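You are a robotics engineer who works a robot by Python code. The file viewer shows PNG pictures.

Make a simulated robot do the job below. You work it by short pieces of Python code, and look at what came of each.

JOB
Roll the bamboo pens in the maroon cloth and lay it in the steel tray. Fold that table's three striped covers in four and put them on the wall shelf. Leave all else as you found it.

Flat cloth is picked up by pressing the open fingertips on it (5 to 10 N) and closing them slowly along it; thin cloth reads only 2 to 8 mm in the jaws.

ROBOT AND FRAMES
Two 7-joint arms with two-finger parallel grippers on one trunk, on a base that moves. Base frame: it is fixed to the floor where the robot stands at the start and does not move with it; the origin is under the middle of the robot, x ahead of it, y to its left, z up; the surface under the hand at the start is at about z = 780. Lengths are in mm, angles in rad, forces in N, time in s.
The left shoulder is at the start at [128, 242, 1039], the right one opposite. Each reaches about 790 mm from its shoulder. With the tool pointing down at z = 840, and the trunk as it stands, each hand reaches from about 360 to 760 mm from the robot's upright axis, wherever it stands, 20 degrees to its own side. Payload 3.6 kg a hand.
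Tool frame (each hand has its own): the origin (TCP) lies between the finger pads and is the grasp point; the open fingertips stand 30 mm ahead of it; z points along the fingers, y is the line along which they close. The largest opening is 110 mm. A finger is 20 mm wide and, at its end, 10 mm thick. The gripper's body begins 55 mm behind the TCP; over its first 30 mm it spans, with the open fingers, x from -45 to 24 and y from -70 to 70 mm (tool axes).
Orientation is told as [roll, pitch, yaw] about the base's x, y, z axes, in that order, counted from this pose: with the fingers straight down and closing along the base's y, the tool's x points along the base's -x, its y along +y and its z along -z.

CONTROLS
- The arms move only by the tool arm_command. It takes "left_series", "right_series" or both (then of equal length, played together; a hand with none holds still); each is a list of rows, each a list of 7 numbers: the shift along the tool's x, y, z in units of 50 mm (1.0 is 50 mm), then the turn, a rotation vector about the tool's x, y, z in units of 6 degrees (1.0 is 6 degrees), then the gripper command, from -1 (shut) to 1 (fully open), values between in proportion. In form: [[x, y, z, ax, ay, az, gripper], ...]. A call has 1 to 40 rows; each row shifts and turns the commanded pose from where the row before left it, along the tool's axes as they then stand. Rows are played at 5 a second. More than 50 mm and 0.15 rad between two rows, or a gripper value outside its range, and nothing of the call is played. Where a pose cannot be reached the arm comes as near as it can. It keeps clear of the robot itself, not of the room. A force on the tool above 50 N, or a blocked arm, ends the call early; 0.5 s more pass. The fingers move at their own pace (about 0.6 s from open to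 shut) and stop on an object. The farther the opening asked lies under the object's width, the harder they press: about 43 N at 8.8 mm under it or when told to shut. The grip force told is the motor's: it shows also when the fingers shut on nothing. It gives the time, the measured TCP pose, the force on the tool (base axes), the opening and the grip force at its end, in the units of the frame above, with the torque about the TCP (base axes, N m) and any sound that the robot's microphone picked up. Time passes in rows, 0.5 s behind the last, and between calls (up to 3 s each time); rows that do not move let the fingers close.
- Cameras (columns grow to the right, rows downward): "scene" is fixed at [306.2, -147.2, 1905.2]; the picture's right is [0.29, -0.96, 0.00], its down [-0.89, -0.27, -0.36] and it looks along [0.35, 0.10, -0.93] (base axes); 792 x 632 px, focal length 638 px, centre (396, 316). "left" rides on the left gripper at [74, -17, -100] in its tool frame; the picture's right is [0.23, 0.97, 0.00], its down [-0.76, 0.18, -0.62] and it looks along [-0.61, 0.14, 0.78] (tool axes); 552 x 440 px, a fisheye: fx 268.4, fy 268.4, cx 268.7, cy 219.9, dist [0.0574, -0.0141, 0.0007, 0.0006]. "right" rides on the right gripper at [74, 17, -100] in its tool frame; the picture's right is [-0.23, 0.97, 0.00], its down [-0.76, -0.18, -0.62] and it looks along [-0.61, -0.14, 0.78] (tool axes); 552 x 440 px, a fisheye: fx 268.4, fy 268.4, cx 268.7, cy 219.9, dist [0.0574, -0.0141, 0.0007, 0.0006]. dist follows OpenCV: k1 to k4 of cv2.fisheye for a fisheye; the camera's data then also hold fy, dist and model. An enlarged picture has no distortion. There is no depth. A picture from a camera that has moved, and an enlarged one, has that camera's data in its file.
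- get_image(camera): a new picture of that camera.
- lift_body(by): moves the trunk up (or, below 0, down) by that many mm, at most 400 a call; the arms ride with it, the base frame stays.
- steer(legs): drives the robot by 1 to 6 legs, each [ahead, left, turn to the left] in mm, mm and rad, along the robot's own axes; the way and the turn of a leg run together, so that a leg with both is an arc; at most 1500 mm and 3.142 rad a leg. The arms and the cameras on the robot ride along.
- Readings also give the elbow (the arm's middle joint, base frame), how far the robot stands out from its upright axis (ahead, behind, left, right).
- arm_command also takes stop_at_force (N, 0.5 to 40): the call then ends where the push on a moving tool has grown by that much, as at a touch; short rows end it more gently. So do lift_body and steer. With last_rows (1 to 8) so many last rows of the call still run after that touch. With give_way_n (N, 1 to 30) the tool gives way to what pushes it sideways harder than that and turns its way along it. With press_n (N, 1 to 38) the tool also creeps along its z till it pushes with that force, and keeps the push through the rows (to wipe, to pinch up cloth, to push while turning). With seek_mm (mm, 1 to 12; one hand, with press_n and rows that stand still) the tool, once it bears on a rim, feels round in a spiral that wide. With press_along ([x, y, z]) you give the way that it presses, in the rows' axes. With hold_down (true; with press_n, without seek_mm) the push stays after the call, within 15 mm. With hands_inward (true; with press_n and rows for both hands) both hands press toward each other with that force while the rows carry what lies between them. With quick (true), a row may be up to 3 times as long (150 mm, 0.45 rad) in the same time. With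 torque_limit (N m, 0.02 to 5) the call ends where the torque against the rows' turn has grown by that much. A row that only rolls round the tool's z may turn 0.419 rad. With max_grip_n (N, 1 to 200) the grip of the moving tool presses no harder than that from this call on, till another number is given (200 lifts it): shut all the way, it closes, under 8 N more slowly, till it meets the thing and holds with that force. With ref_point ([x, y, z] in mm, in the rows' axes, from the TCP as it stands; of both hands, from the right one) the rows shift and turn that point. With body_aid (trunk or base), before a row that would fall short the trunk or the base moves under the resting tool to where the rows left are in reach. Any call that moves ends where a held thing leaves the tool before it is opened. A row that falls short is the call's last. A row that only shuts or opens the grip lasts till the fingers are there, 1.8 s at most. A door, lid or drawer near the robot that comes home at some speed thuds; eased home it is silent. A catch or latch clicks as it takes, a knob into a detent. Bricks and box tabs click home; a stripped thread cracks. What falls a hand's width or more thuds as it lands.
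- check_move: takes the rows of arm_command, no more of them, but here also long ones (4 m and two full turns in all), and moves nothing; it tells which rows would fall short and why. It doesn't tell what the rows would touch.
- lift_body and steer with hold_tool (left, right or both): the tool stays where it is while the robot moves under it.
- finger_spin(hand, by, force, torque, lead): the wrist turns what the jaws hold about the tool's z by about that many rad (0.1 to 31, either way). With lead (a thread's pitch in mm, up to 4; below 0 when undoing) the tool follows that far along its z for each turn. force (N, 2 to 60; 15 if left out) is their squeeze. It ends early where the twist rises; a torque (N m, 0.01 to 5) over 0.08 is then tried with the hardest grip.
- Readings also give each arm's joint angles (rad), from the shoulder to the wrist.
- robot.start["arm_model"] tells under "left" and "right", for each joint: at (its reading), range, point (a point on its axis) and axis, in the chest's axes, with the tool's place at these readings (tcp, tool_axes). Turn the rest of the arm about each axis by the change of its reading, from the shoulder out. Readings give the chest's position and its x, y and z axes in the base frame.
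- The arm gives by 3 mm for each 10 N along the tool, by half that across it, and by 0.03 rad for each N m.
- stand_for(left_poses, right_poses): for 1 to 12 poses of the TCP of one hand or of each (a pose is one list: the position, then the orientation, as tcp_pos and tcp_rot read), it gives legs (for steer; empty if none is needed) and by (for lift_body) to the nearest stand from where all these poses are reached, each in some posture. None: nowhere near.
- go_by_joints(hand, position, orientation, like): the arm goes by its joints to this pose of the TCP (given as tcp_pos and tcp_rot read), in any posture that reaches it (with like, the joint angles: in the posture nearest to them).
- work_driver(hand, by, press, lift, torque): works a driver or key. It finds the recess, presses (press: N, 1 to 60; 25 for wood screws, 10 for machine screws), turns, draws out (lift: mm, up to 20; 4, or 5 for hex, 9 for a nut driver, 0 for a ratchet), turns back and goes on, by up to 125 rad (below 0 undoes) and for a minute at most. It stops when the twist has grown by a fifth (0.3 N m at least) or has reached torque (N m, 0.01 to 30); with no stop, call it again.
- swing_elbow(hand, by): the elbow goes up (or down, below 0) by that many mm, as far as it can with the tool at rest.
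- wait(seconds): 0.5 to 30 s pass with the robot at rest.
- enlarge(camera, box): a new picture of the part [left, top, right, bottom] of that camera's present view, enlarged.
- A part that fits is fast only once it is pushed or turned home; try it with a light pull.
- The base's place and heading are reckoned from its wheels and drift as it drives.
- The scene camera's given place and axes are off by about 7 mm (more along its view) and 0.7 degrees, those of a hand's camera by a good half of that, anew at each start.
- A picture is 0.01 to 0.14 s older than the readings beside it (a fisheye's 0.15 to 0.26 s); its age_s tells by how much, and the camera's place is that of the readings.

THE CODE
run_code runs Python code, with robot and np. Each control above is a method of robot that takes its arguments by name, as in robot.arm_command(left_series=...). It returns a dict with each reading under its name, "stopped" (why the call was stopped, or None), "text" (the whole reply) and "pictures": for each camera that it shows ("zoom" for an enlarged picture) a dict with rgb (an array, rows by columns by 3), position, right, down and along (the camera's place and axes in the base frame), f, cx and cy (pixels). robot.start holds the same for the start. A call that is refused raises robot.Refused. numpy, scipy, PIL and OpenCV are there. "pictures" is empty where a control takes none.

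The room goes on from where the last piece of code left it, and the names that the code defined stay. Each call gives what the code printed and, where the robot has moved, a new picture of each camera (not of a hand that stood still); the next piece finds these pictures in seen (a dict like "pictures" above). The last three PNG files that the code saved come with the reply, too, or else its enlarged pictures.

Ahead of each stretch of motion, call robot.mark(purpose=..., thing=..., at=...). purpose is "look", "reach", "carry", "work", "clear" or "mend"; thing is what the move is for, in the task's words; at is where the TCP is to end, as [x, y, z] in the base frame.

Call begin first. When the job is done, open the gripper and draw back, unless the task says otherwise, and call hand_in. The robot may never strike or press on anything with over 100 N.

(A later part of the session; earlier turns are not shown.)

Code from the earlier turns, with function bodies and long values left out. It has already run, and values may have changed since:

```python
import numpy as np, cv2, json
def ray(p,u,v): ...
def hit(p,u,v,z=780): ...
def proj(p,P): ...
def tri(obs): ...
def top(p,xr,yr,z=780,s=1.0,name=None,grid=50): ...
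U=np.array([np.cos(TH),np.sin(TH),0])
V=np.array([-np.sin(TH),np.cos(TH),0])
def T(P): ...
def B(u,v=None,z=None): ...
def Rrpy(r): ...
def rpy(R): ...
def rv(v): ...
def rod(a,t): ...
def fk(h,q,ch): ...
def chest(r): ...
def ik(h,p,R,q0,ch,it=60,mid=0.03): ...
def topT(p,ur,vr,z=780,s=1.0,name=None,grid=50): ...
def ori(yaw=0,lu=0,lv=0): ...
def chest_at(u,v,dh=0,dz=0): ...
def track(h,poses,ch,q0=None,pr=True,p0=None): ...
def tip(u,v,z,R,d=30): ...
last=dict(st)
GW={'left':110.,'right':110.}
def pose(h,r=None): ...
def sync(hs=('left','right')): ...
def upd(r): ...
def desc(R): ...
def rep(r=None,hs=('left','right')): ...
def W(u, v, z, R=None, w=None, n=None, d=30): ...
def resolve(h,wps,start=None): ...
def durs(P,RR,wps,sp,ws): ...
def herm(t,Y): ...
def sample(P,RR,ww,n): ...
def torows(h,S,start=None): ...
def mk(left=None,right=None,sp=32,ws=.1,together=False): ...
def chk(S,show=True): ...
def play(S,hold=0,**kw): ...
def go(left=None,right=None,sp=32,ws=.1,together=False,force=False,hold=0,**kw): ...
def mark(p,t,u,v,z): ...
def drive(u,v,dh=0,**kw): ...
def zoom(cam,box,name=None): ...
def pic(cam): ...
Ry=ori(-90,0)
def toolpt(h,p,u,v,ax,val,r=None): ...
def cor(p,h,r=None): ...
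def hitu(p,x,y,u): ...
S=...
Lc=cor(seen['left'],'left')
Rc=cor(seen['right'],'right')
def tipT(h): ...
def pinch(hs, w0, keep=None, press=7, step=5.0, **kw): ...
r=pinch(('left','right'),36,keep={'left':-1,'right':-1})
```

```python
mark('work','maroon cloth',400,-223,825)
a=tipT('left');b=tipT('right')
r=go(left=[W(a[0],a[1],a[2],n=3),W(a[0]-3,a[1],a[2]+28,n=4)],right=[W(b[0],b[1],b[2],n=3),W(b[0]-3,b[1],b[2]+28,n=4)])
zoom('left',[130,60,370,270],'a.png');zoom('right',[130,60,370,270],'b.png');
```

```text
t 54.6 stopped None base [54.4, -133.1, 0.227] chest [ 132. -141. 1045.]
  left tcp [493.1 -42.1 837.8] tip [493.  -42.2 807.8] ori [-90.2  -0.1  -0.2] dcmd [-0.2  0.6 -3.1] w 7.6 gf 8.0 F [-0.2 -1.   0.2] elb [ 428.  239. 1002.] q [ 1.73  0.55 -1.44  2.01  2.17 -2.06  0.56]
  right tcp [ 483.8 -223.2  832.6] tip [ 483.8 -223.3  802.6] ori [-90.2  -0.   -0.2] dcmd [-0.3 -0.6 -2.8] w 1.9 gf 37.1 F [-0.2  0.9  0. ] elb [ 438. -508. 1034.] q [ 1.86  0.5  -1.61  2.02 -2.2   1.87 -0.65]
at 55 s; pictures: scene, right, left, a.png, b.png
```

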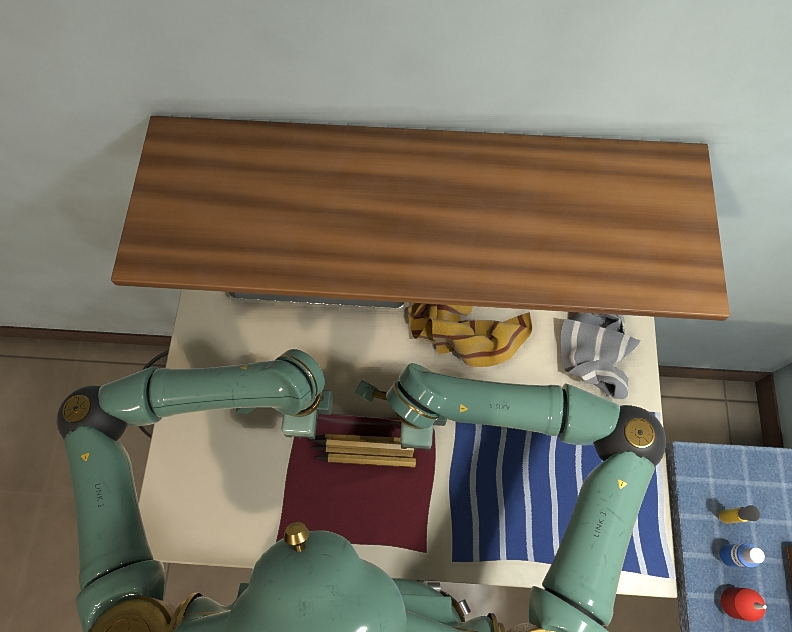

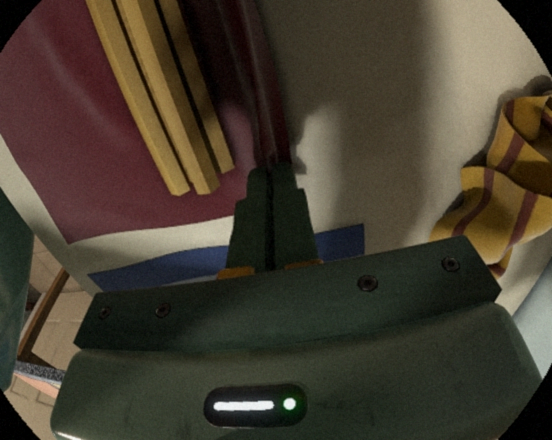

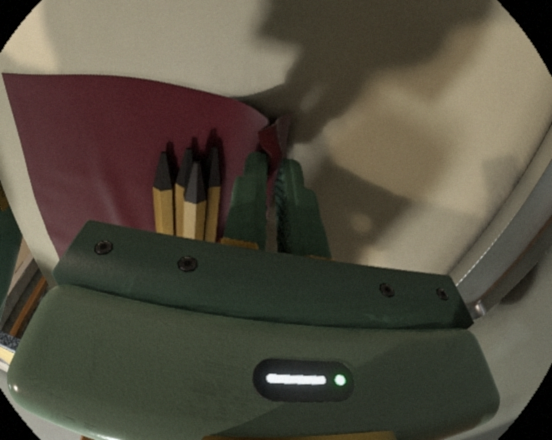

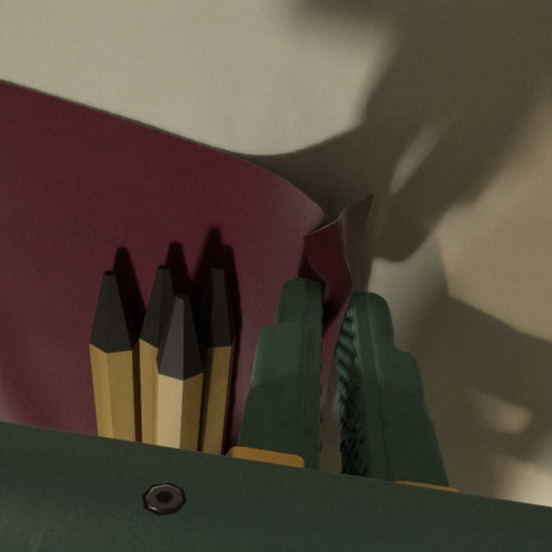

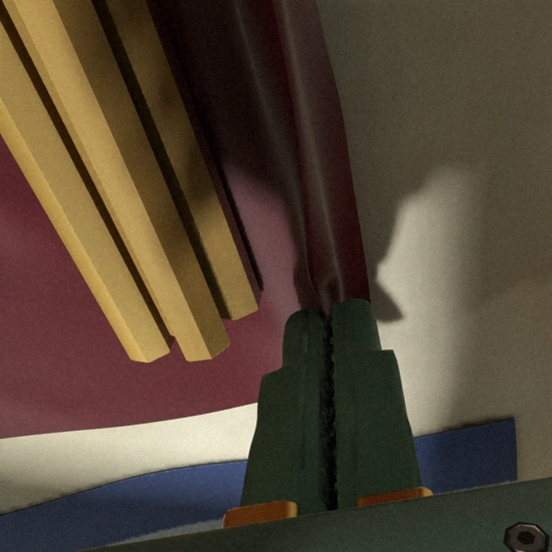

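```python
sync()
mark('work','maroon cloth',465,-223,885)
r=go(left=[W(484,-42,838,Ry,n=5),W(466,-42,864,Ry,n=6)],right=[W(480,-223,828,Ry,n=5),W(466,-223,851,Ry,n=6)],max_grip_n=200)
zoom('left',[100,40,370,270],'a.png');zoom('right',[100,40,370,270],'b.png');
```

```text
t 57.2 stopped None base [54.5, -133.1, 0.227] chest [ 132. -142. 1045.]
  left tcp [466.1 -42.5 894. ] tip [466.  -42.4 864. ] ori [-89.7  -0.1   0.2] dcmd [ 0.1 -0.5  0. ] w 7.6 gf 8.1 F [-0.1 -0.8  0.2] elb [ 429.  242. 1052.] q [ 1.91  0.56 -1.45  2.1   2.37 -2.07  0.68]
  right tcp [ 466.4 -222.9  881.1] tip [ 466.3 -222.9  851.1] ori [-90.   -0.1   0.1] dcmd [0.4 0.1 0.1] w 1.9 gf 36.6 F [-0.3  1.1  0.1] elb [ 435. -511. 1061.] q [ 1.95  0.52 -1.54  2.08 -2.12  1.95 -0.64]
at 57 s; pictures: scene, right, left, a.png, b.png
```

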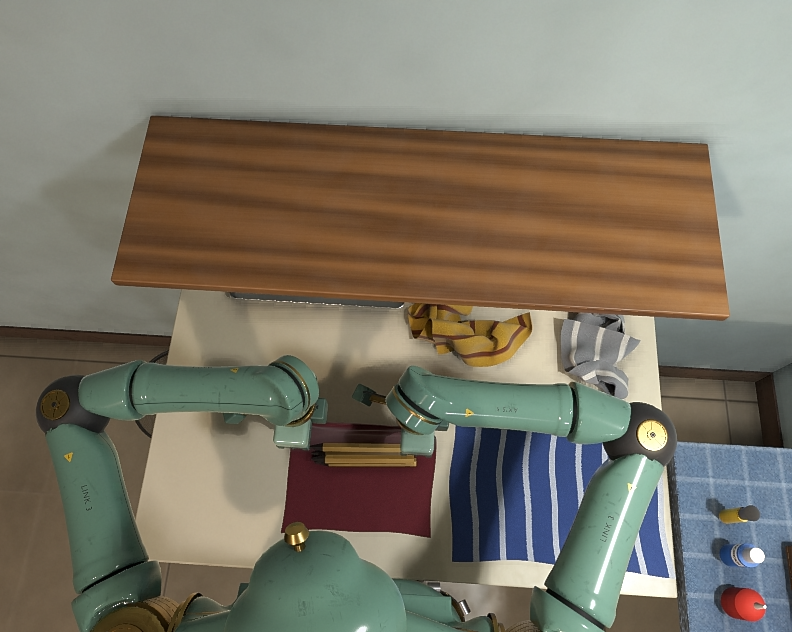

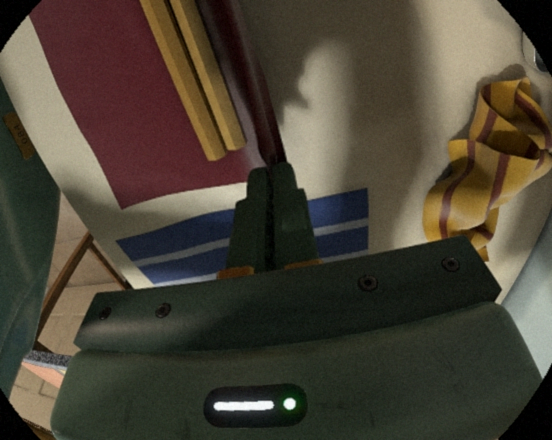

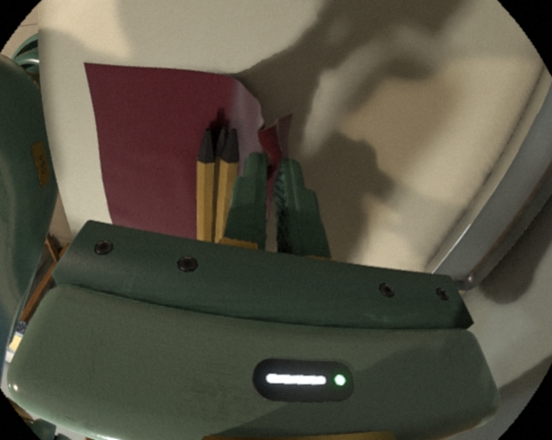

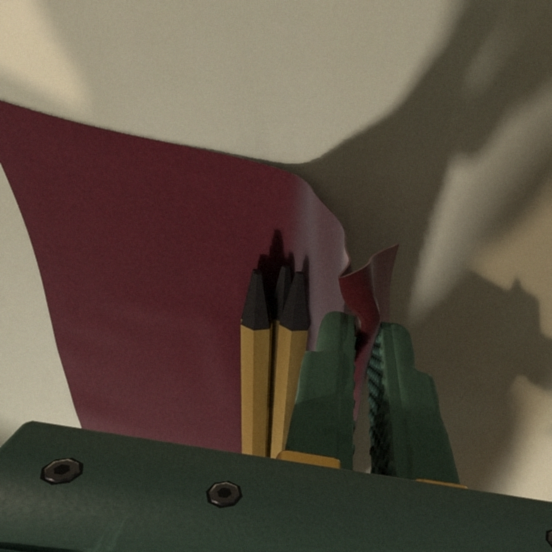

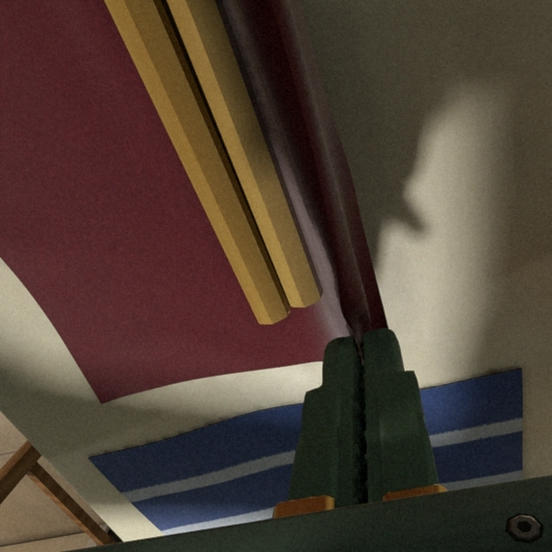

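```python
SOFF=-8*U+9*V
def scn(p): q=dict(p);q['position']=np.array(p['position'])+SOFF;return q
Zs=scn(zoom('scene',[275,410,445,545],'a.png'))
Lc=cor(seen['left'],'left');Rc=cor(seen['right'],'right')
Zl=cor(zoom('left',[180,100,280,200],'b.png'),'left')
print('corners',T(hit(Lc,85,63,784)),T(hit(Rc,121,208,780)))
topT(Zs,(280,520),(-280,20),z=790,s=3,name='c.png',grid=20);
```

```text
corners [298.82 -10.88 784.  ] [ 304.   -252.71  780.  ]
at 57 s; pictures: a.png, b.png, c.png
```

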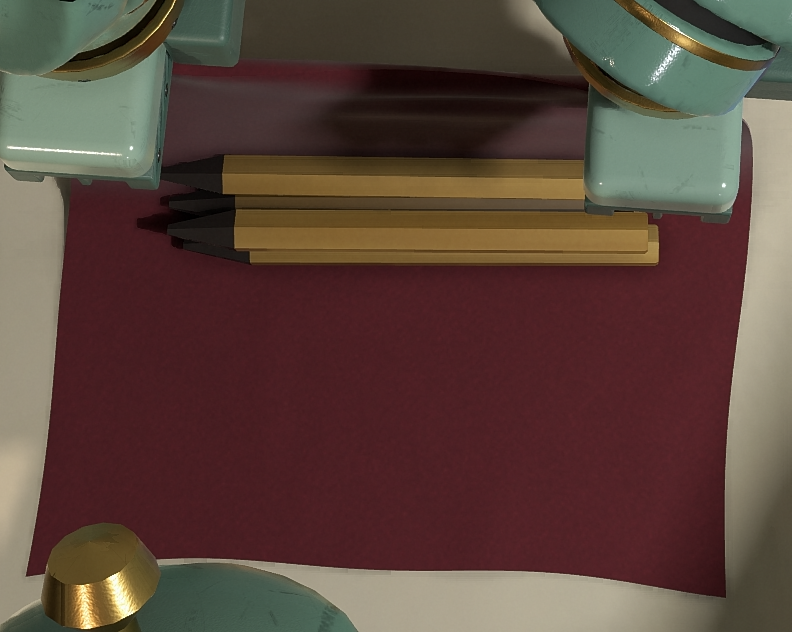

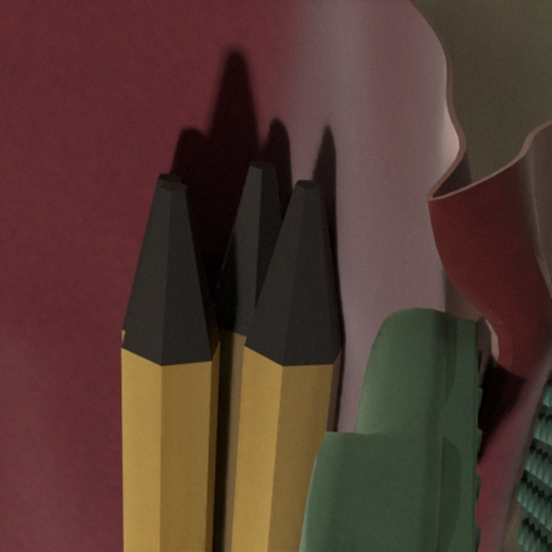

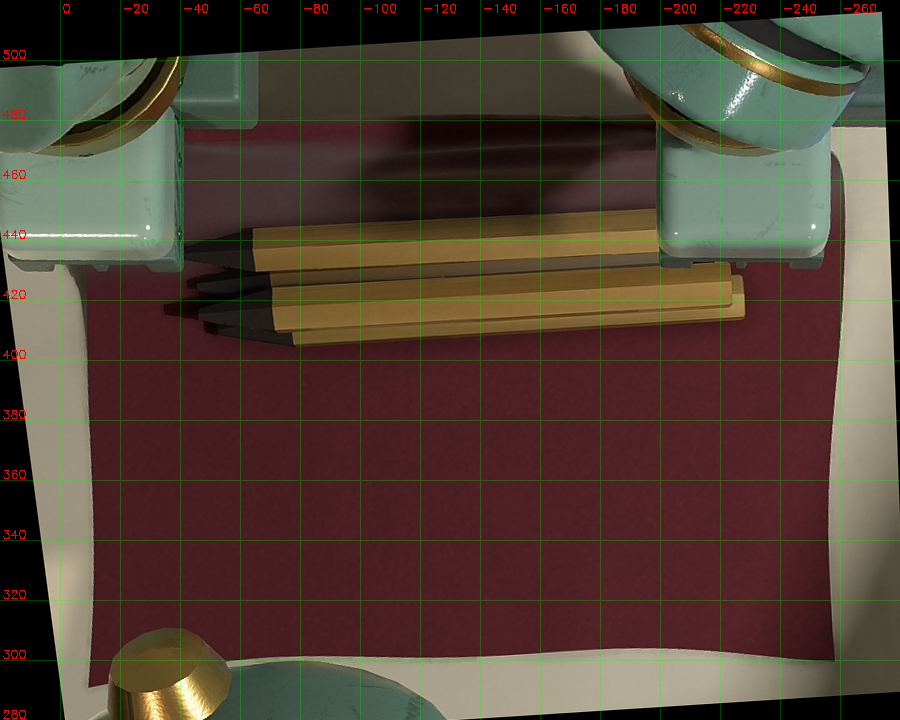

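```python
ZL_,ZR_=785,779.5
mark('work','maroon cloth',395,-223,817)
pl=[(445,82),(420,80),(398,64),(384,42),(383,22),(388,7)];pr=[(450,74),(426,72),(405,58),(392,40),(391,22),(395,7)]
S=mk(left=[W(u,-42,ZL_+z,Ry,n=2+(i in(0,5))) for i,(u,z) in enumerate(pl)],right=[W(u,-223,ZR_+z,Ry,n=2+(i in(0,5))) for i,(u,z) in enumerate(pr)])
assert chk(S)
r=play(S)
Zs=scn(zoom('scene',[275,410,445,545],'a.png'));zoom('left',[150,60,370,270],'b.png');zoom('right',[150,40,370,270],'c.png');
```

```text
check 14 rows: every row is in reach
t 60.5 stopped None base [54.4, -133.1, 0.227] chest [ 131. -141. 1045.]
  left tcp [388.  -42.9 822.3] tip [387.9 -42.7 792.3] ori [-89.7  -0.1   0.3] dcmd [-0.  -0.9  0.3] w 7.6 gf 7.7 F [-0.7 -0.5  1.6] elb [ 427.  243. 1003.] q [ 1.74  0.56 -1.55  2.38  2.11 -1.98  0.89]
  right tcp [ 394.7 -223.1  817. ] tip [ 394.6 -223.1  787. ] ori [-89.9  -0.2   0.1] dcmd [-0.3 -0.1  0.5] w 1.9 gf 36.8 F [-0.4  0.8  0.5] elb [ 436. -510. 1016.] q [ 1.8   0.51 -1.62  2.32 -2.28  1.88 -0.36]
at 61 s; pictures: scene, right, left, a.png, b.png, c.png
```

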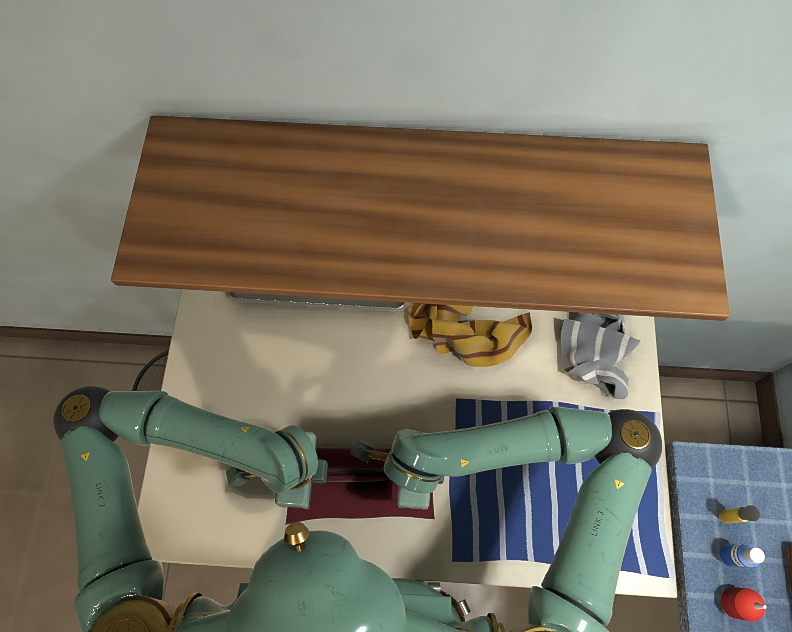

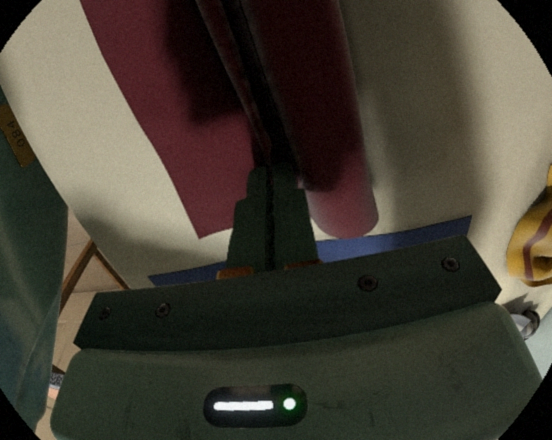

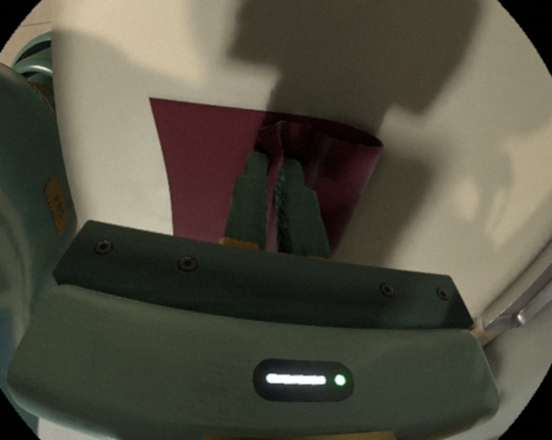

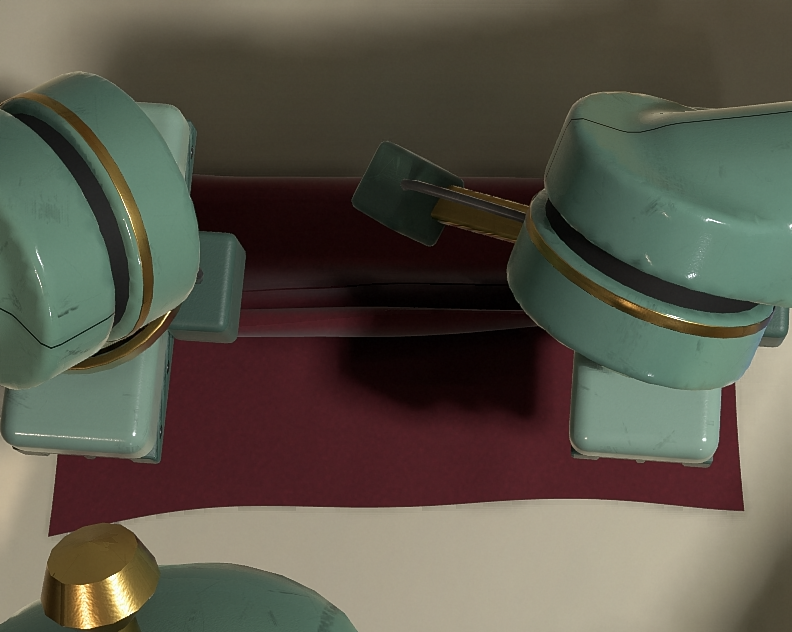

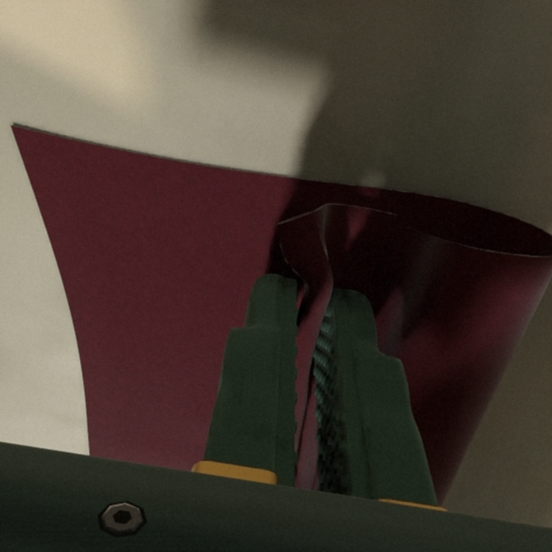

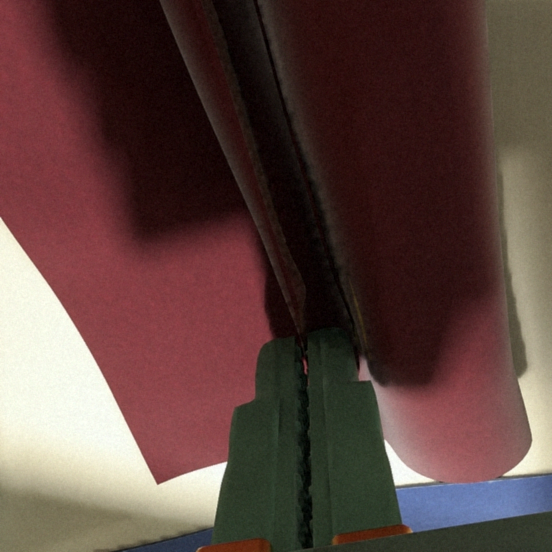

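```python
mark('clear','maroon cloth',430,-340,900)
r=go(left=[W(382,-42,792,Ry,w=20,n=3),W(381,-42,835,Ry,n=4),W(415,-30,860,ori(-90,-10),w=62,n=6)],
     right=[W(389,-223,786.5,Ry,w=16,n=3),W(388,-224,830,Ry,n=4),W(430,-350,880,Ry,w=36,n=6)])
Zs=scn(zoom('scene',[275,410,445,545],'a.png'));zoom('left',[150,90,370,280],'b.png');
```

```text
t 63.5 stopped None base [54.4, -133.1, 0.227] chest [ 132. -141. 1044.]
  left tcp [420.4 -29.9 889.8] tip [415.2 -29.9 860.3] ori [-89.8 -10.    0.1] dcmd [0.2 0.1 0.3] w 62.2 gf 0.0 F [-0.3  0.3  0.4] elb [ 421.  256. 1048.] q [ 1.9   0.61 -1.46  2.17  2.52 -2.05  0.7 ]
  right tcp [ 429.8 -350.7  909.7] tip [ 429.8 -350.5  879.7] ori [-89.9  -0.1   0.3] dcmd [-0.2 -0.7 -0.3] w 35.7 gf 0.2 F [-0.4 -0.   0.1] elb [ 345. -627. 1071.] q [ 2.03  0.98 -1.5   2.34 -2.04  2.02 -0.87]
at 64 s; pictures: scene, right, left, a.png, b.png
```

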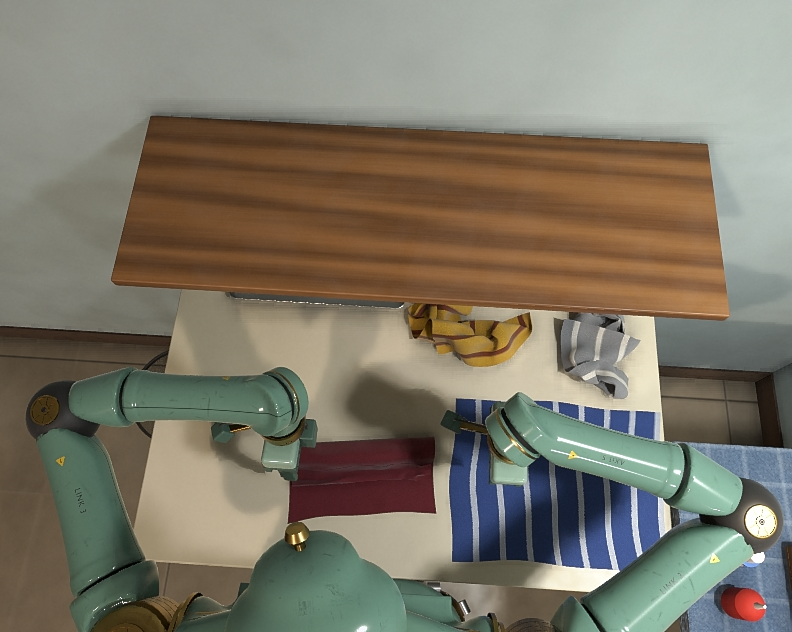

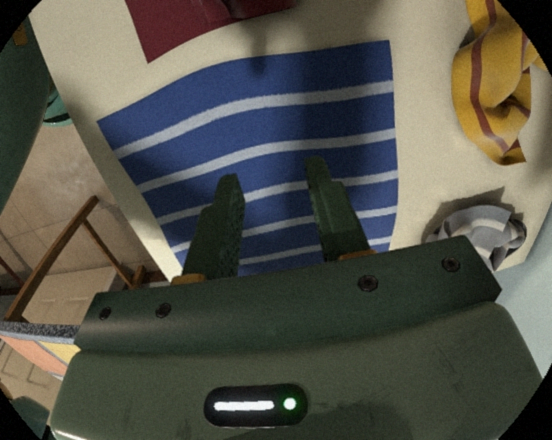

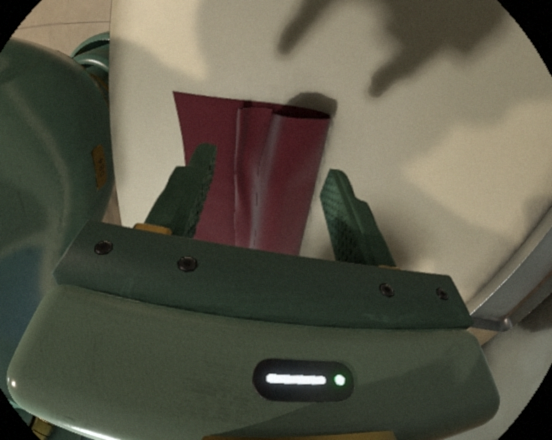

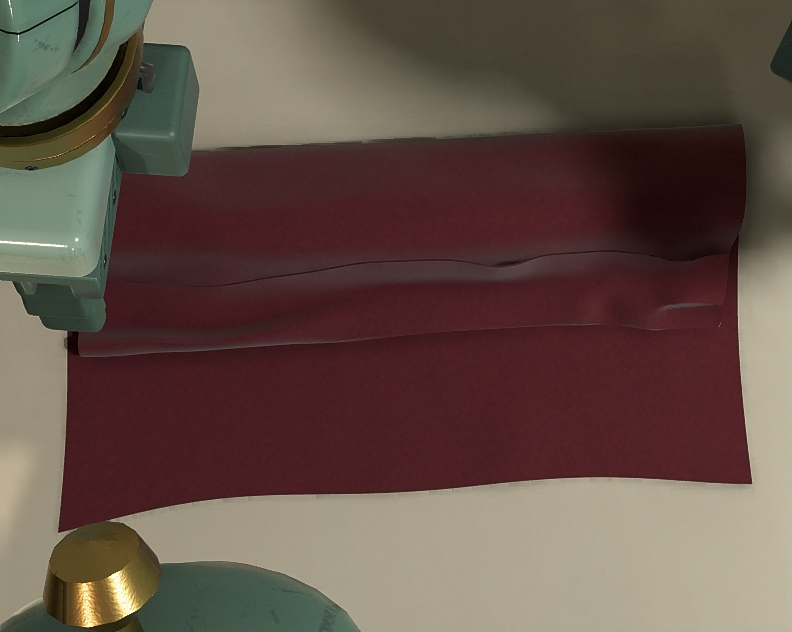

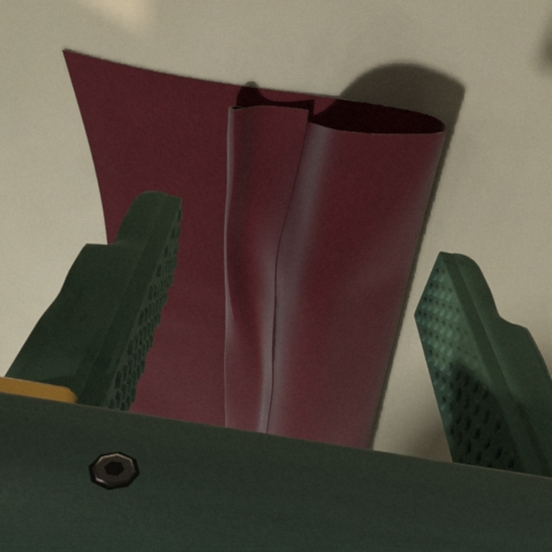

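```python
topT(Zs,(280,520),(-280,20),z=795,s=3,name='a.png',grid=20);
Zl=cor(zoom('left',[150,90,370,280]),'left')
print([T(hit(Zl,*x,z)) for x,z in [((445,127),795),((372,450),795),((310,122),790),((268,432),790),((228,108),788),((226,425),788),((63,50),785)]])
def orl(yaw,lean):  # lean about the tool's own x (the roll's axis); + = fingers point away from the robot
    R=ori(yaw);return rv(-np.radians(lean)*R[:,0])@R
print(desc(orl(-85,55)))
ch=chest(last)
track('left',[tip(433,-135,790,orl(-85,-10)),tip(480,-130,810,orl(-85,25)),tip(545,-125,805,orl(-90,58)),tip(510,-125,840,orl(-90,50)),tip(530,-125,790,orl(-90,-15))],ch,last['left_joint angles']);
```

```text
[array([442.42,  -4.42, 795.  ]), array([ 462.96, -144.64,  795.  ]), array([400.48, -16.03, 790.  ]), array([ 415.04, -157.24,  790.  ]), array([372.28, -19.88, 788.  ]), array([ 394.57, -162.66,  788.  ]), array([312.89, -18.06, 785.  ])]
[-85.    54.79   4.79]
left [ 438. -135.  820.] q [ 1.73  0.27 -1.52  1.9   2.25 -1.95  0.78] err 0 0.00 w0 elb [455. 157. 995.] wr [ 471. -132. 1007.]
left [ 467. -131.  837.] q [ 1.88  0.22 -1.67  2.15  1.82 -2.06  1.14] err 0 0.00 w0 elb [ 461.  141. 1036.] wr [ 387. -138. 1009.]
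left [ 520. -125.  821.] q [ 1.82  0.18 -1.95  2.19  1.22 -2.26  1.33] err 0 0.00 w0 elb [ 461.  131. 1010.] wr [ 358. -125.  922.]
left [ 487. -125.  859.] q [ 1.92  0.19 -1.82  2.29  1.54 -2.31  1.37] err 0 0.00 w0 elb [ 462.  130. 1045.] wr [ 341. -125.  981.]
left [ 538. -125.  819.] q [ 1.74  0.2  -1.49  1.42  2.39 -2.08  0.37] err 0 0.00 w0 elb [459. 135. 999.] wr [ 587. -125. 1002.]
at 64 s; pictures: a.png
```

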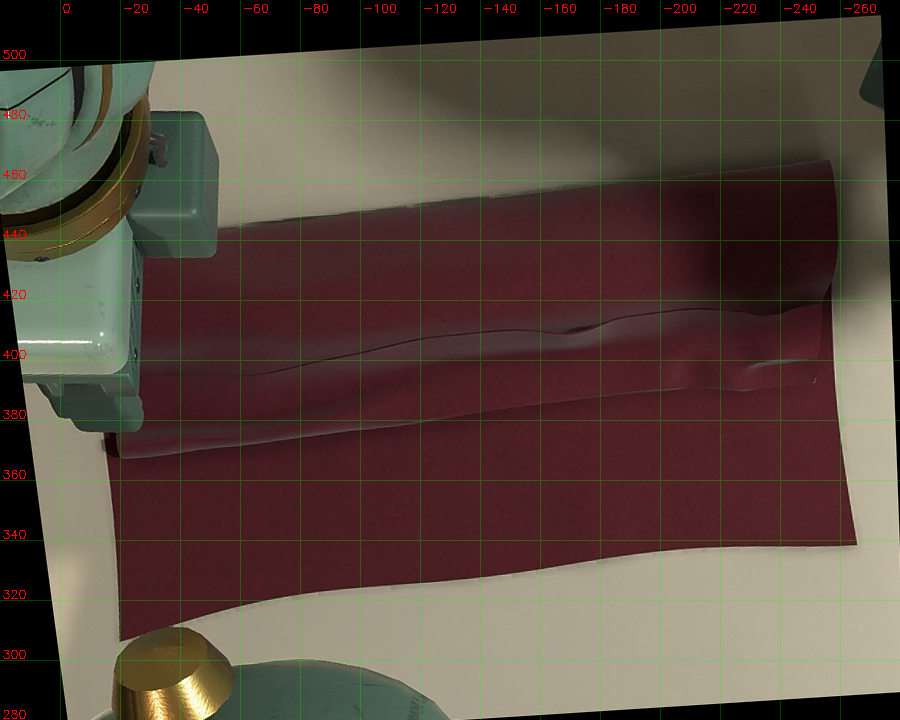

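```python
mark('reach','maroon cloth',440,-138,820)
Rg=orl(-83.5,-10)
r=go(left=[W(438,-138,835,Rg,w=68),W(434,-138,794,Rg,n=5)])
r=go(left=[W(434,-138,793,Rg,w=56,n=1),W(434,-138,792,Rg,w=46,n=1),W(434,-138,790.5,Rg,w=0,n=3)],max_grip_n=12,hold=3)
Zs=scn(zoom('scene',[275,410,445,545],'a.png'));zoom('left',[150,20,390,280],'b.png');
```

```text
t 65.8 stopped None base [54.5, -133.1, 0.227] chest [ 132. -142. 1046.]
  left tcp [ 439.2 -138.1  822.8] tip [ 433.9 -138.6  793.3] ori [-83.2 -10.   -0.9] dcmd [ 0.  -0.7 -0.7] w 68.0 gf 0.1 F [-0.5  0.2  0.2] elb [ 457.  154. 1002.] q [ 1.75  0.26 -1.53  1.89  2.26 -1.93  0.8 ]
t 69.9 stopped None base [54.5, -133.1, 0.227] chest [ 131. -142. 1046.]
  left tcp [ 440.4 -137.9  824.4] tip [ 435.1 -138.4  794.9] ori [-83.5 -10.   -1. ] dcmd [ 1.2 -0.5  4.4] w 32.1 gf 7.6 F [ 2.  -0.1 13.9] elb [ 457.  154. 1004.] q [ 1.76  0.26 -1.53  1.88  2.26 -1.93  0.79]
at 70 s; pictures: scene, left, a.png, b.png
```

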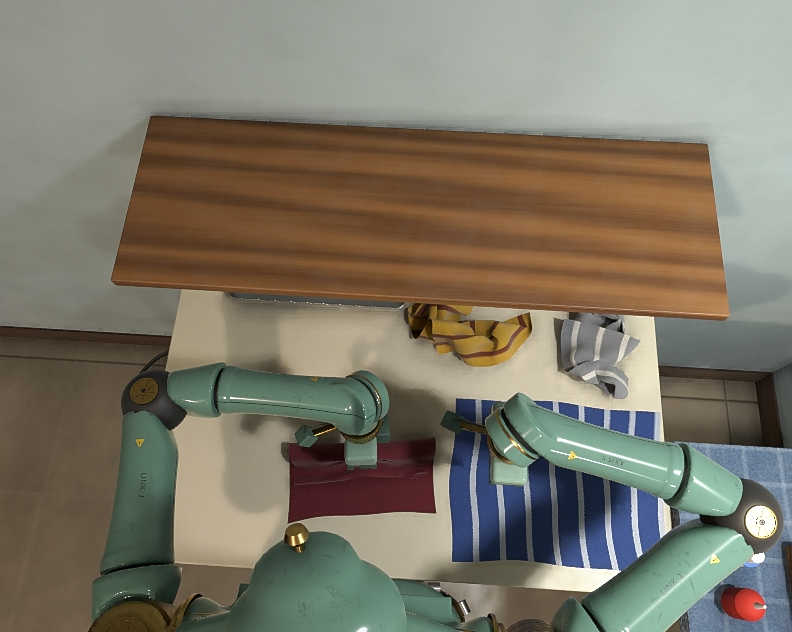

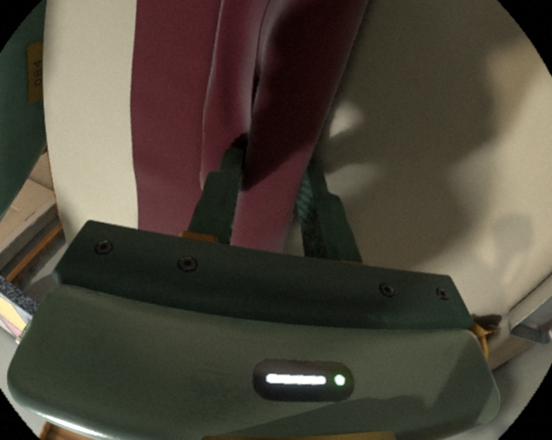

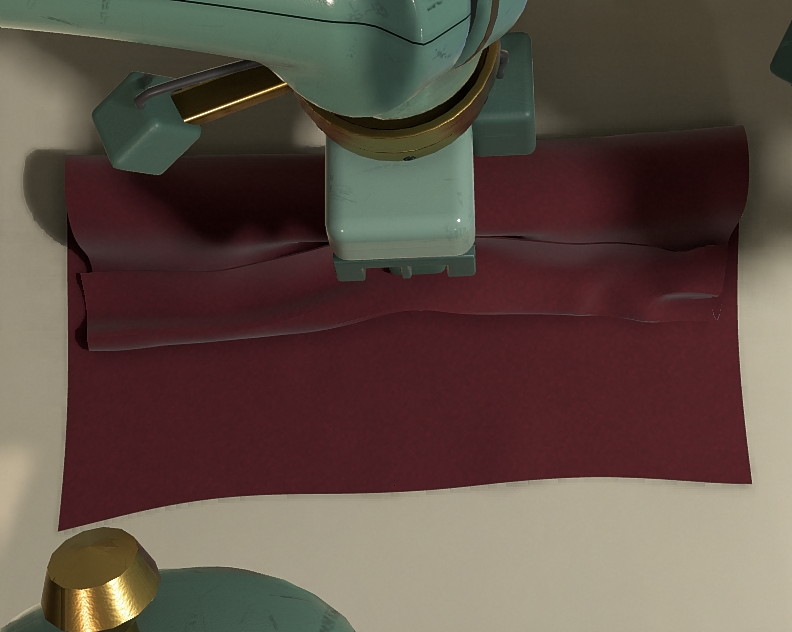

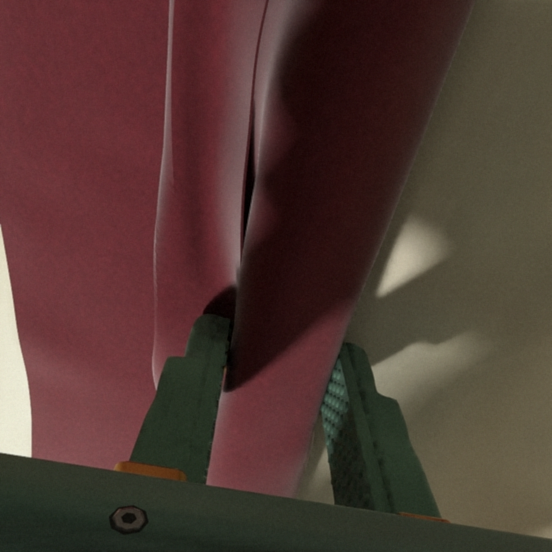

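```python
mark('work','maroon cloth',520,-125,825)
# waypoints for the roll's middle, about 8 mm behind the fingertips
r=go(left=[W(438,-138,812,orl(-83.5,-8),d=22,n=3),W(475,-134,820,orl(-86,20),d=22,n=7)])
Zs=scn(zoom('scene',[275,370,445,520],'a.png'));zoom('left',[130,0,410,280],'b.png');
```

```text
t 72.2 stopped None base [54.5, -133.1, 0.227] chest [ 132. -142. 1044.]
  left tcp [ 467.4 -134.5  840. ] tip [ 477.8 -133.7  811.9] ori [-85.8  20.2   1.5] dcmd [-0.1  0.  -0.7] w 18.1 gf 11.0 F [-0.6 -0.1  0. ] elb [ 461.  143. 1037.] q [ 1.88  0.23 -1.64  2.11  1.88 -2.02  1.05]
at 72 s; pictures: scene, left, a.png, b.png
```

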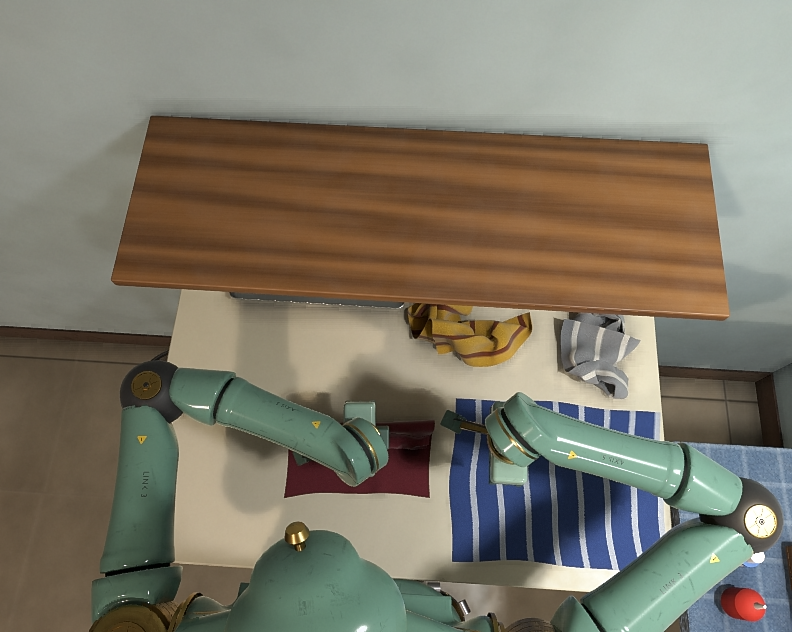

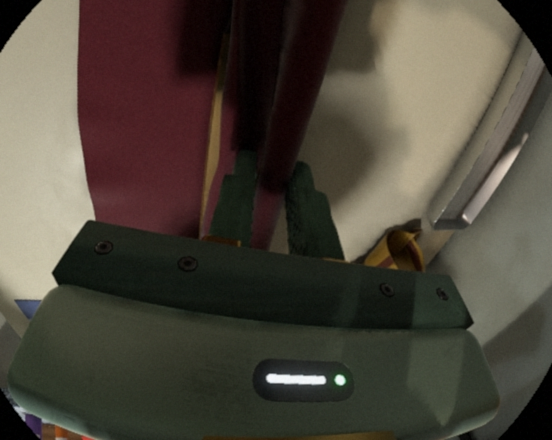

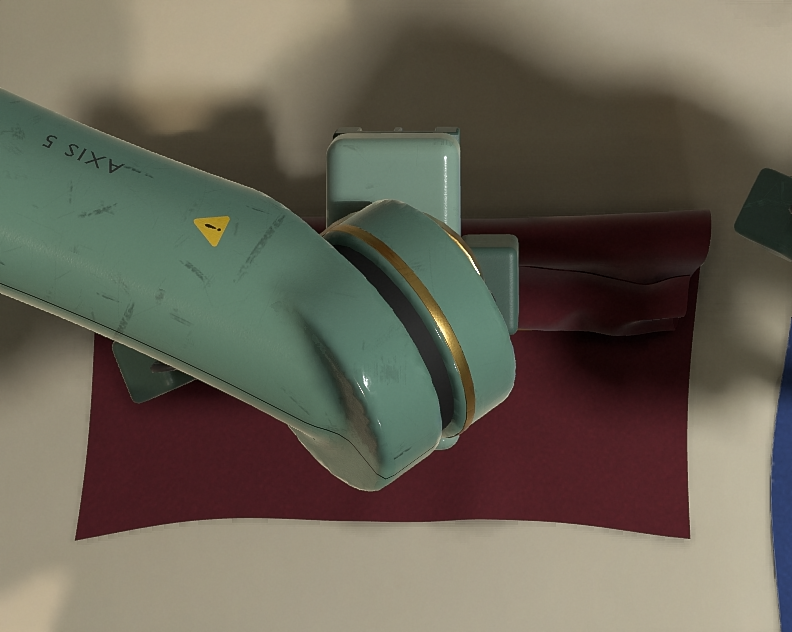

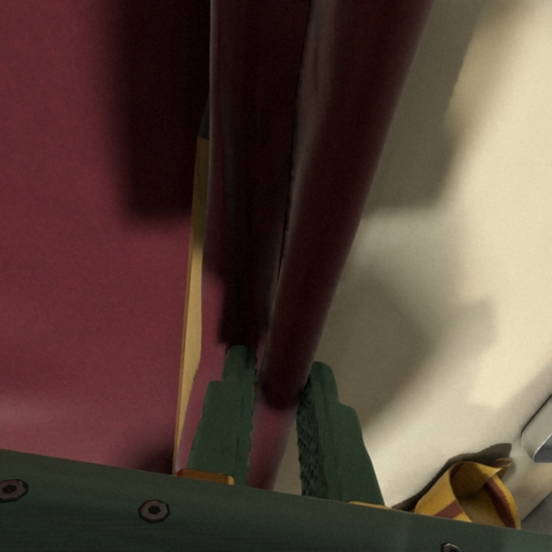

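```python
Lc=cor(seen['left'],'left')
Zl=cor(zoom('left',[170,0,330,160],'a.png'),'left')
print('pen edge',[T(hit(Lc,*x,792)) for x in [(219,62),(213,92),(201,235)]])
print('near edge',[T(hit(Lc,*x,785)) for x in [(79,10),(79,120),(93,218)]])
Zs=scn(zoom('scene',[370,400,450,470],'b.png'))
Zs=scn(zoom('scene',[275,370,445,520]))
topT(Zs,(320,540),(-280,20),z=795,s=3,name='c.png',grid=20);
```

```text
pen edge [array([438.64, -83.62, 792.  ]), array([439.25, -99.36, 792.  ]), array([ 449.58, -198.7 ,  792.  ])]
near edge [array([367.36, -67.25, 785.  ]), array([ 370.73, -123.01,  785.  ]), array([ 374.7 , -189.63,  785.  ])]
at 72 s; pictures: a.png, b.png, c.png
```

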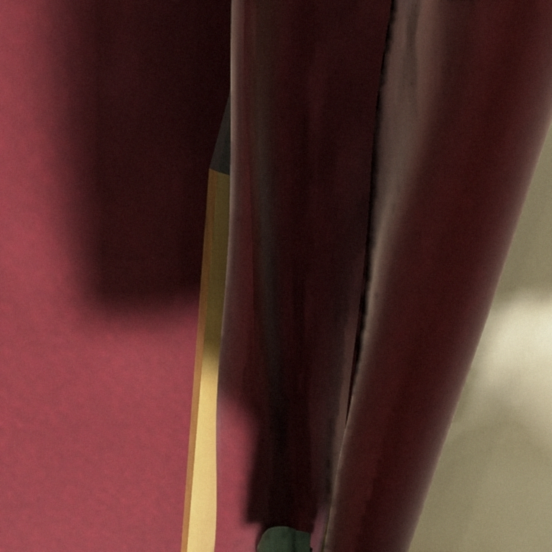

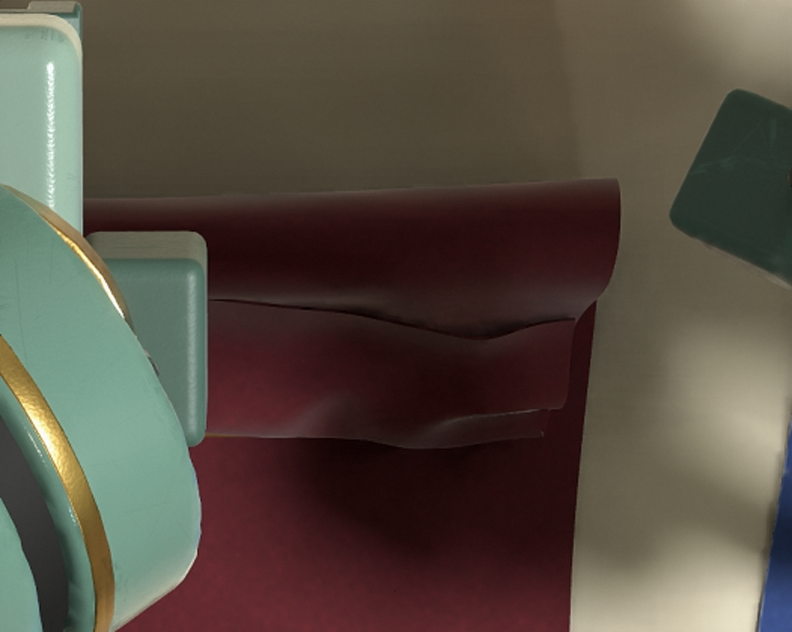

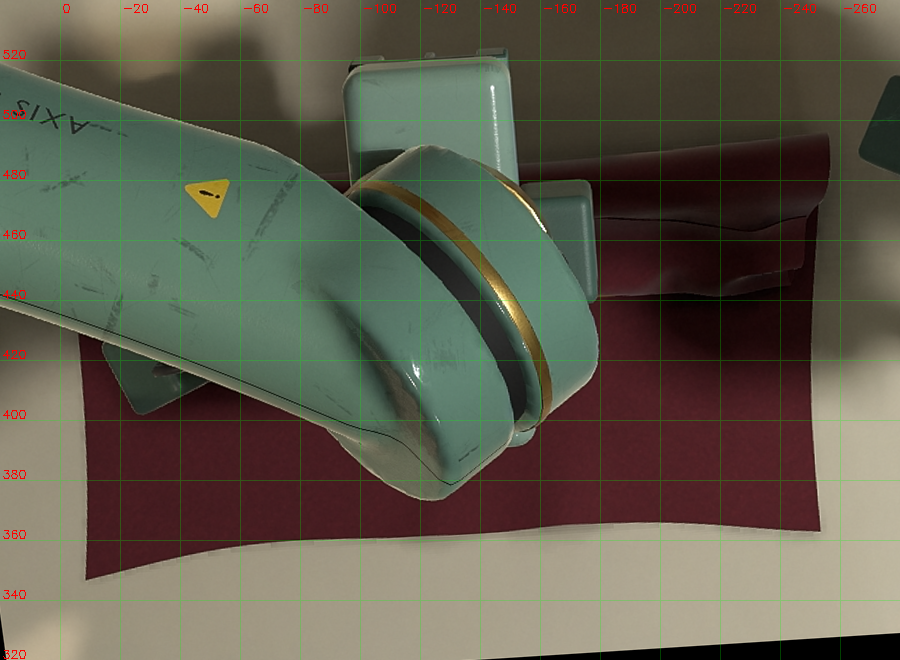

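```python
mark('mend','maroon cloth',452,-135,831)
r=go(left=[W(456,-135,820,orl(-86,12),d=22,n=5)])
r=go(left=[W(453,-135,804,orl(-86,10),d=22,n=4)],stop_at_force=1.5)
Zs=scn(zoom('scene',[275,370,445,520],'a.png'));zoom('left',[130,0,410,280],'b.png');
```

```text
t 73.7 stopped None base [54.5, -133.1, 0.227] chest [ 132. -142. 1044.]
  left tcp [ 451.3 -136.1  841.2] tip [ 457.5 -135.6  811.9] ori [-85.9  11.9   1. ] dcmd [-0.1 -0.8 -0.3] w 18.1 gf 11.9 F [0.  0.1 0.2] elb [ 460.  145. 1036.] q [ 1.87  0.24 -1.6   2.08  2.   -1.98  0.99]
t 74.8 stopped stopped in row 3 (left hand): the force on the tool changed by as much as was asked; the commanded pose now lies on the row's line, as far along as the tool got base [54.4, -133.1, 0.227] chest [ 132. -142. 1044.]
  left tcp [ 451.  -135.6  835.5] tip [ 457.  -135.1  806.1] ori [-85.8  11.5   1. ] dcmd [ 1.9 -0.4  9.8] w 18.3 gf 12.4 F [-0.4  0.1  0.3] elb [ 460.  146. 1032.] q [ 1.86  0.24 -1.61  2.08  1.99 -1.97  0.98]
t: 74.8
left_tcp_pos: [470.0, -30.7, 835.5]
left_tcp_rot: [0.201, 0.003, -1.271]
left_wrist_force: [-0.4, 0.0, 0.3]
left_moment: [-0.01, -0.05, -0.01]
left_width: 18.3
left_gripper_force: 12.4
left_joint angles: [1.861, 0.241, -1.611, 2.077, 1.99, -1.967, 0.983]
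left_elbow: [415.1, 245.8, 1032.0]
right_tcp_pos: [497.9, -244.9, 909.7]
right_tcp_rot: [-0.002, 0.003, -1.342]
right_wrist_force: [-0.2, 0.0, 0.3]
right_moment: [0.0, -0.04, -0.01]
right_width: 35.7
right_gripper_force: 0.2
right_joint angles: [2.035, 0.984, -1.503, 2.344, -2.042, 2.021, -0.873]
right_elbow: [476.9, -532.8, 1071.0]
left joints allow a turn about the tool's z of: [4.363, -2.269]
trunk travel left (down, up): [-158.0, 605.0]
robot x, y, heading: [54.4, -133.1, 0.227]
stands out: [500.0, 320.0, 350.0, 550.0]
chest position: [160.9, -108.1, 1044.2]
chest axes: [[0.9282, 0.2154, -0.3034], [-0.226, 0.9741, 0.0001], [0.2956, 0.0685, 0.9529]]
stopped in row 3 (left hand): the force on the tool changed by as much as was asked; the commanded pose now lies on the row's line, as far along as the tool got
at 75 s; pictures: scene, left, a.png, b.png
```

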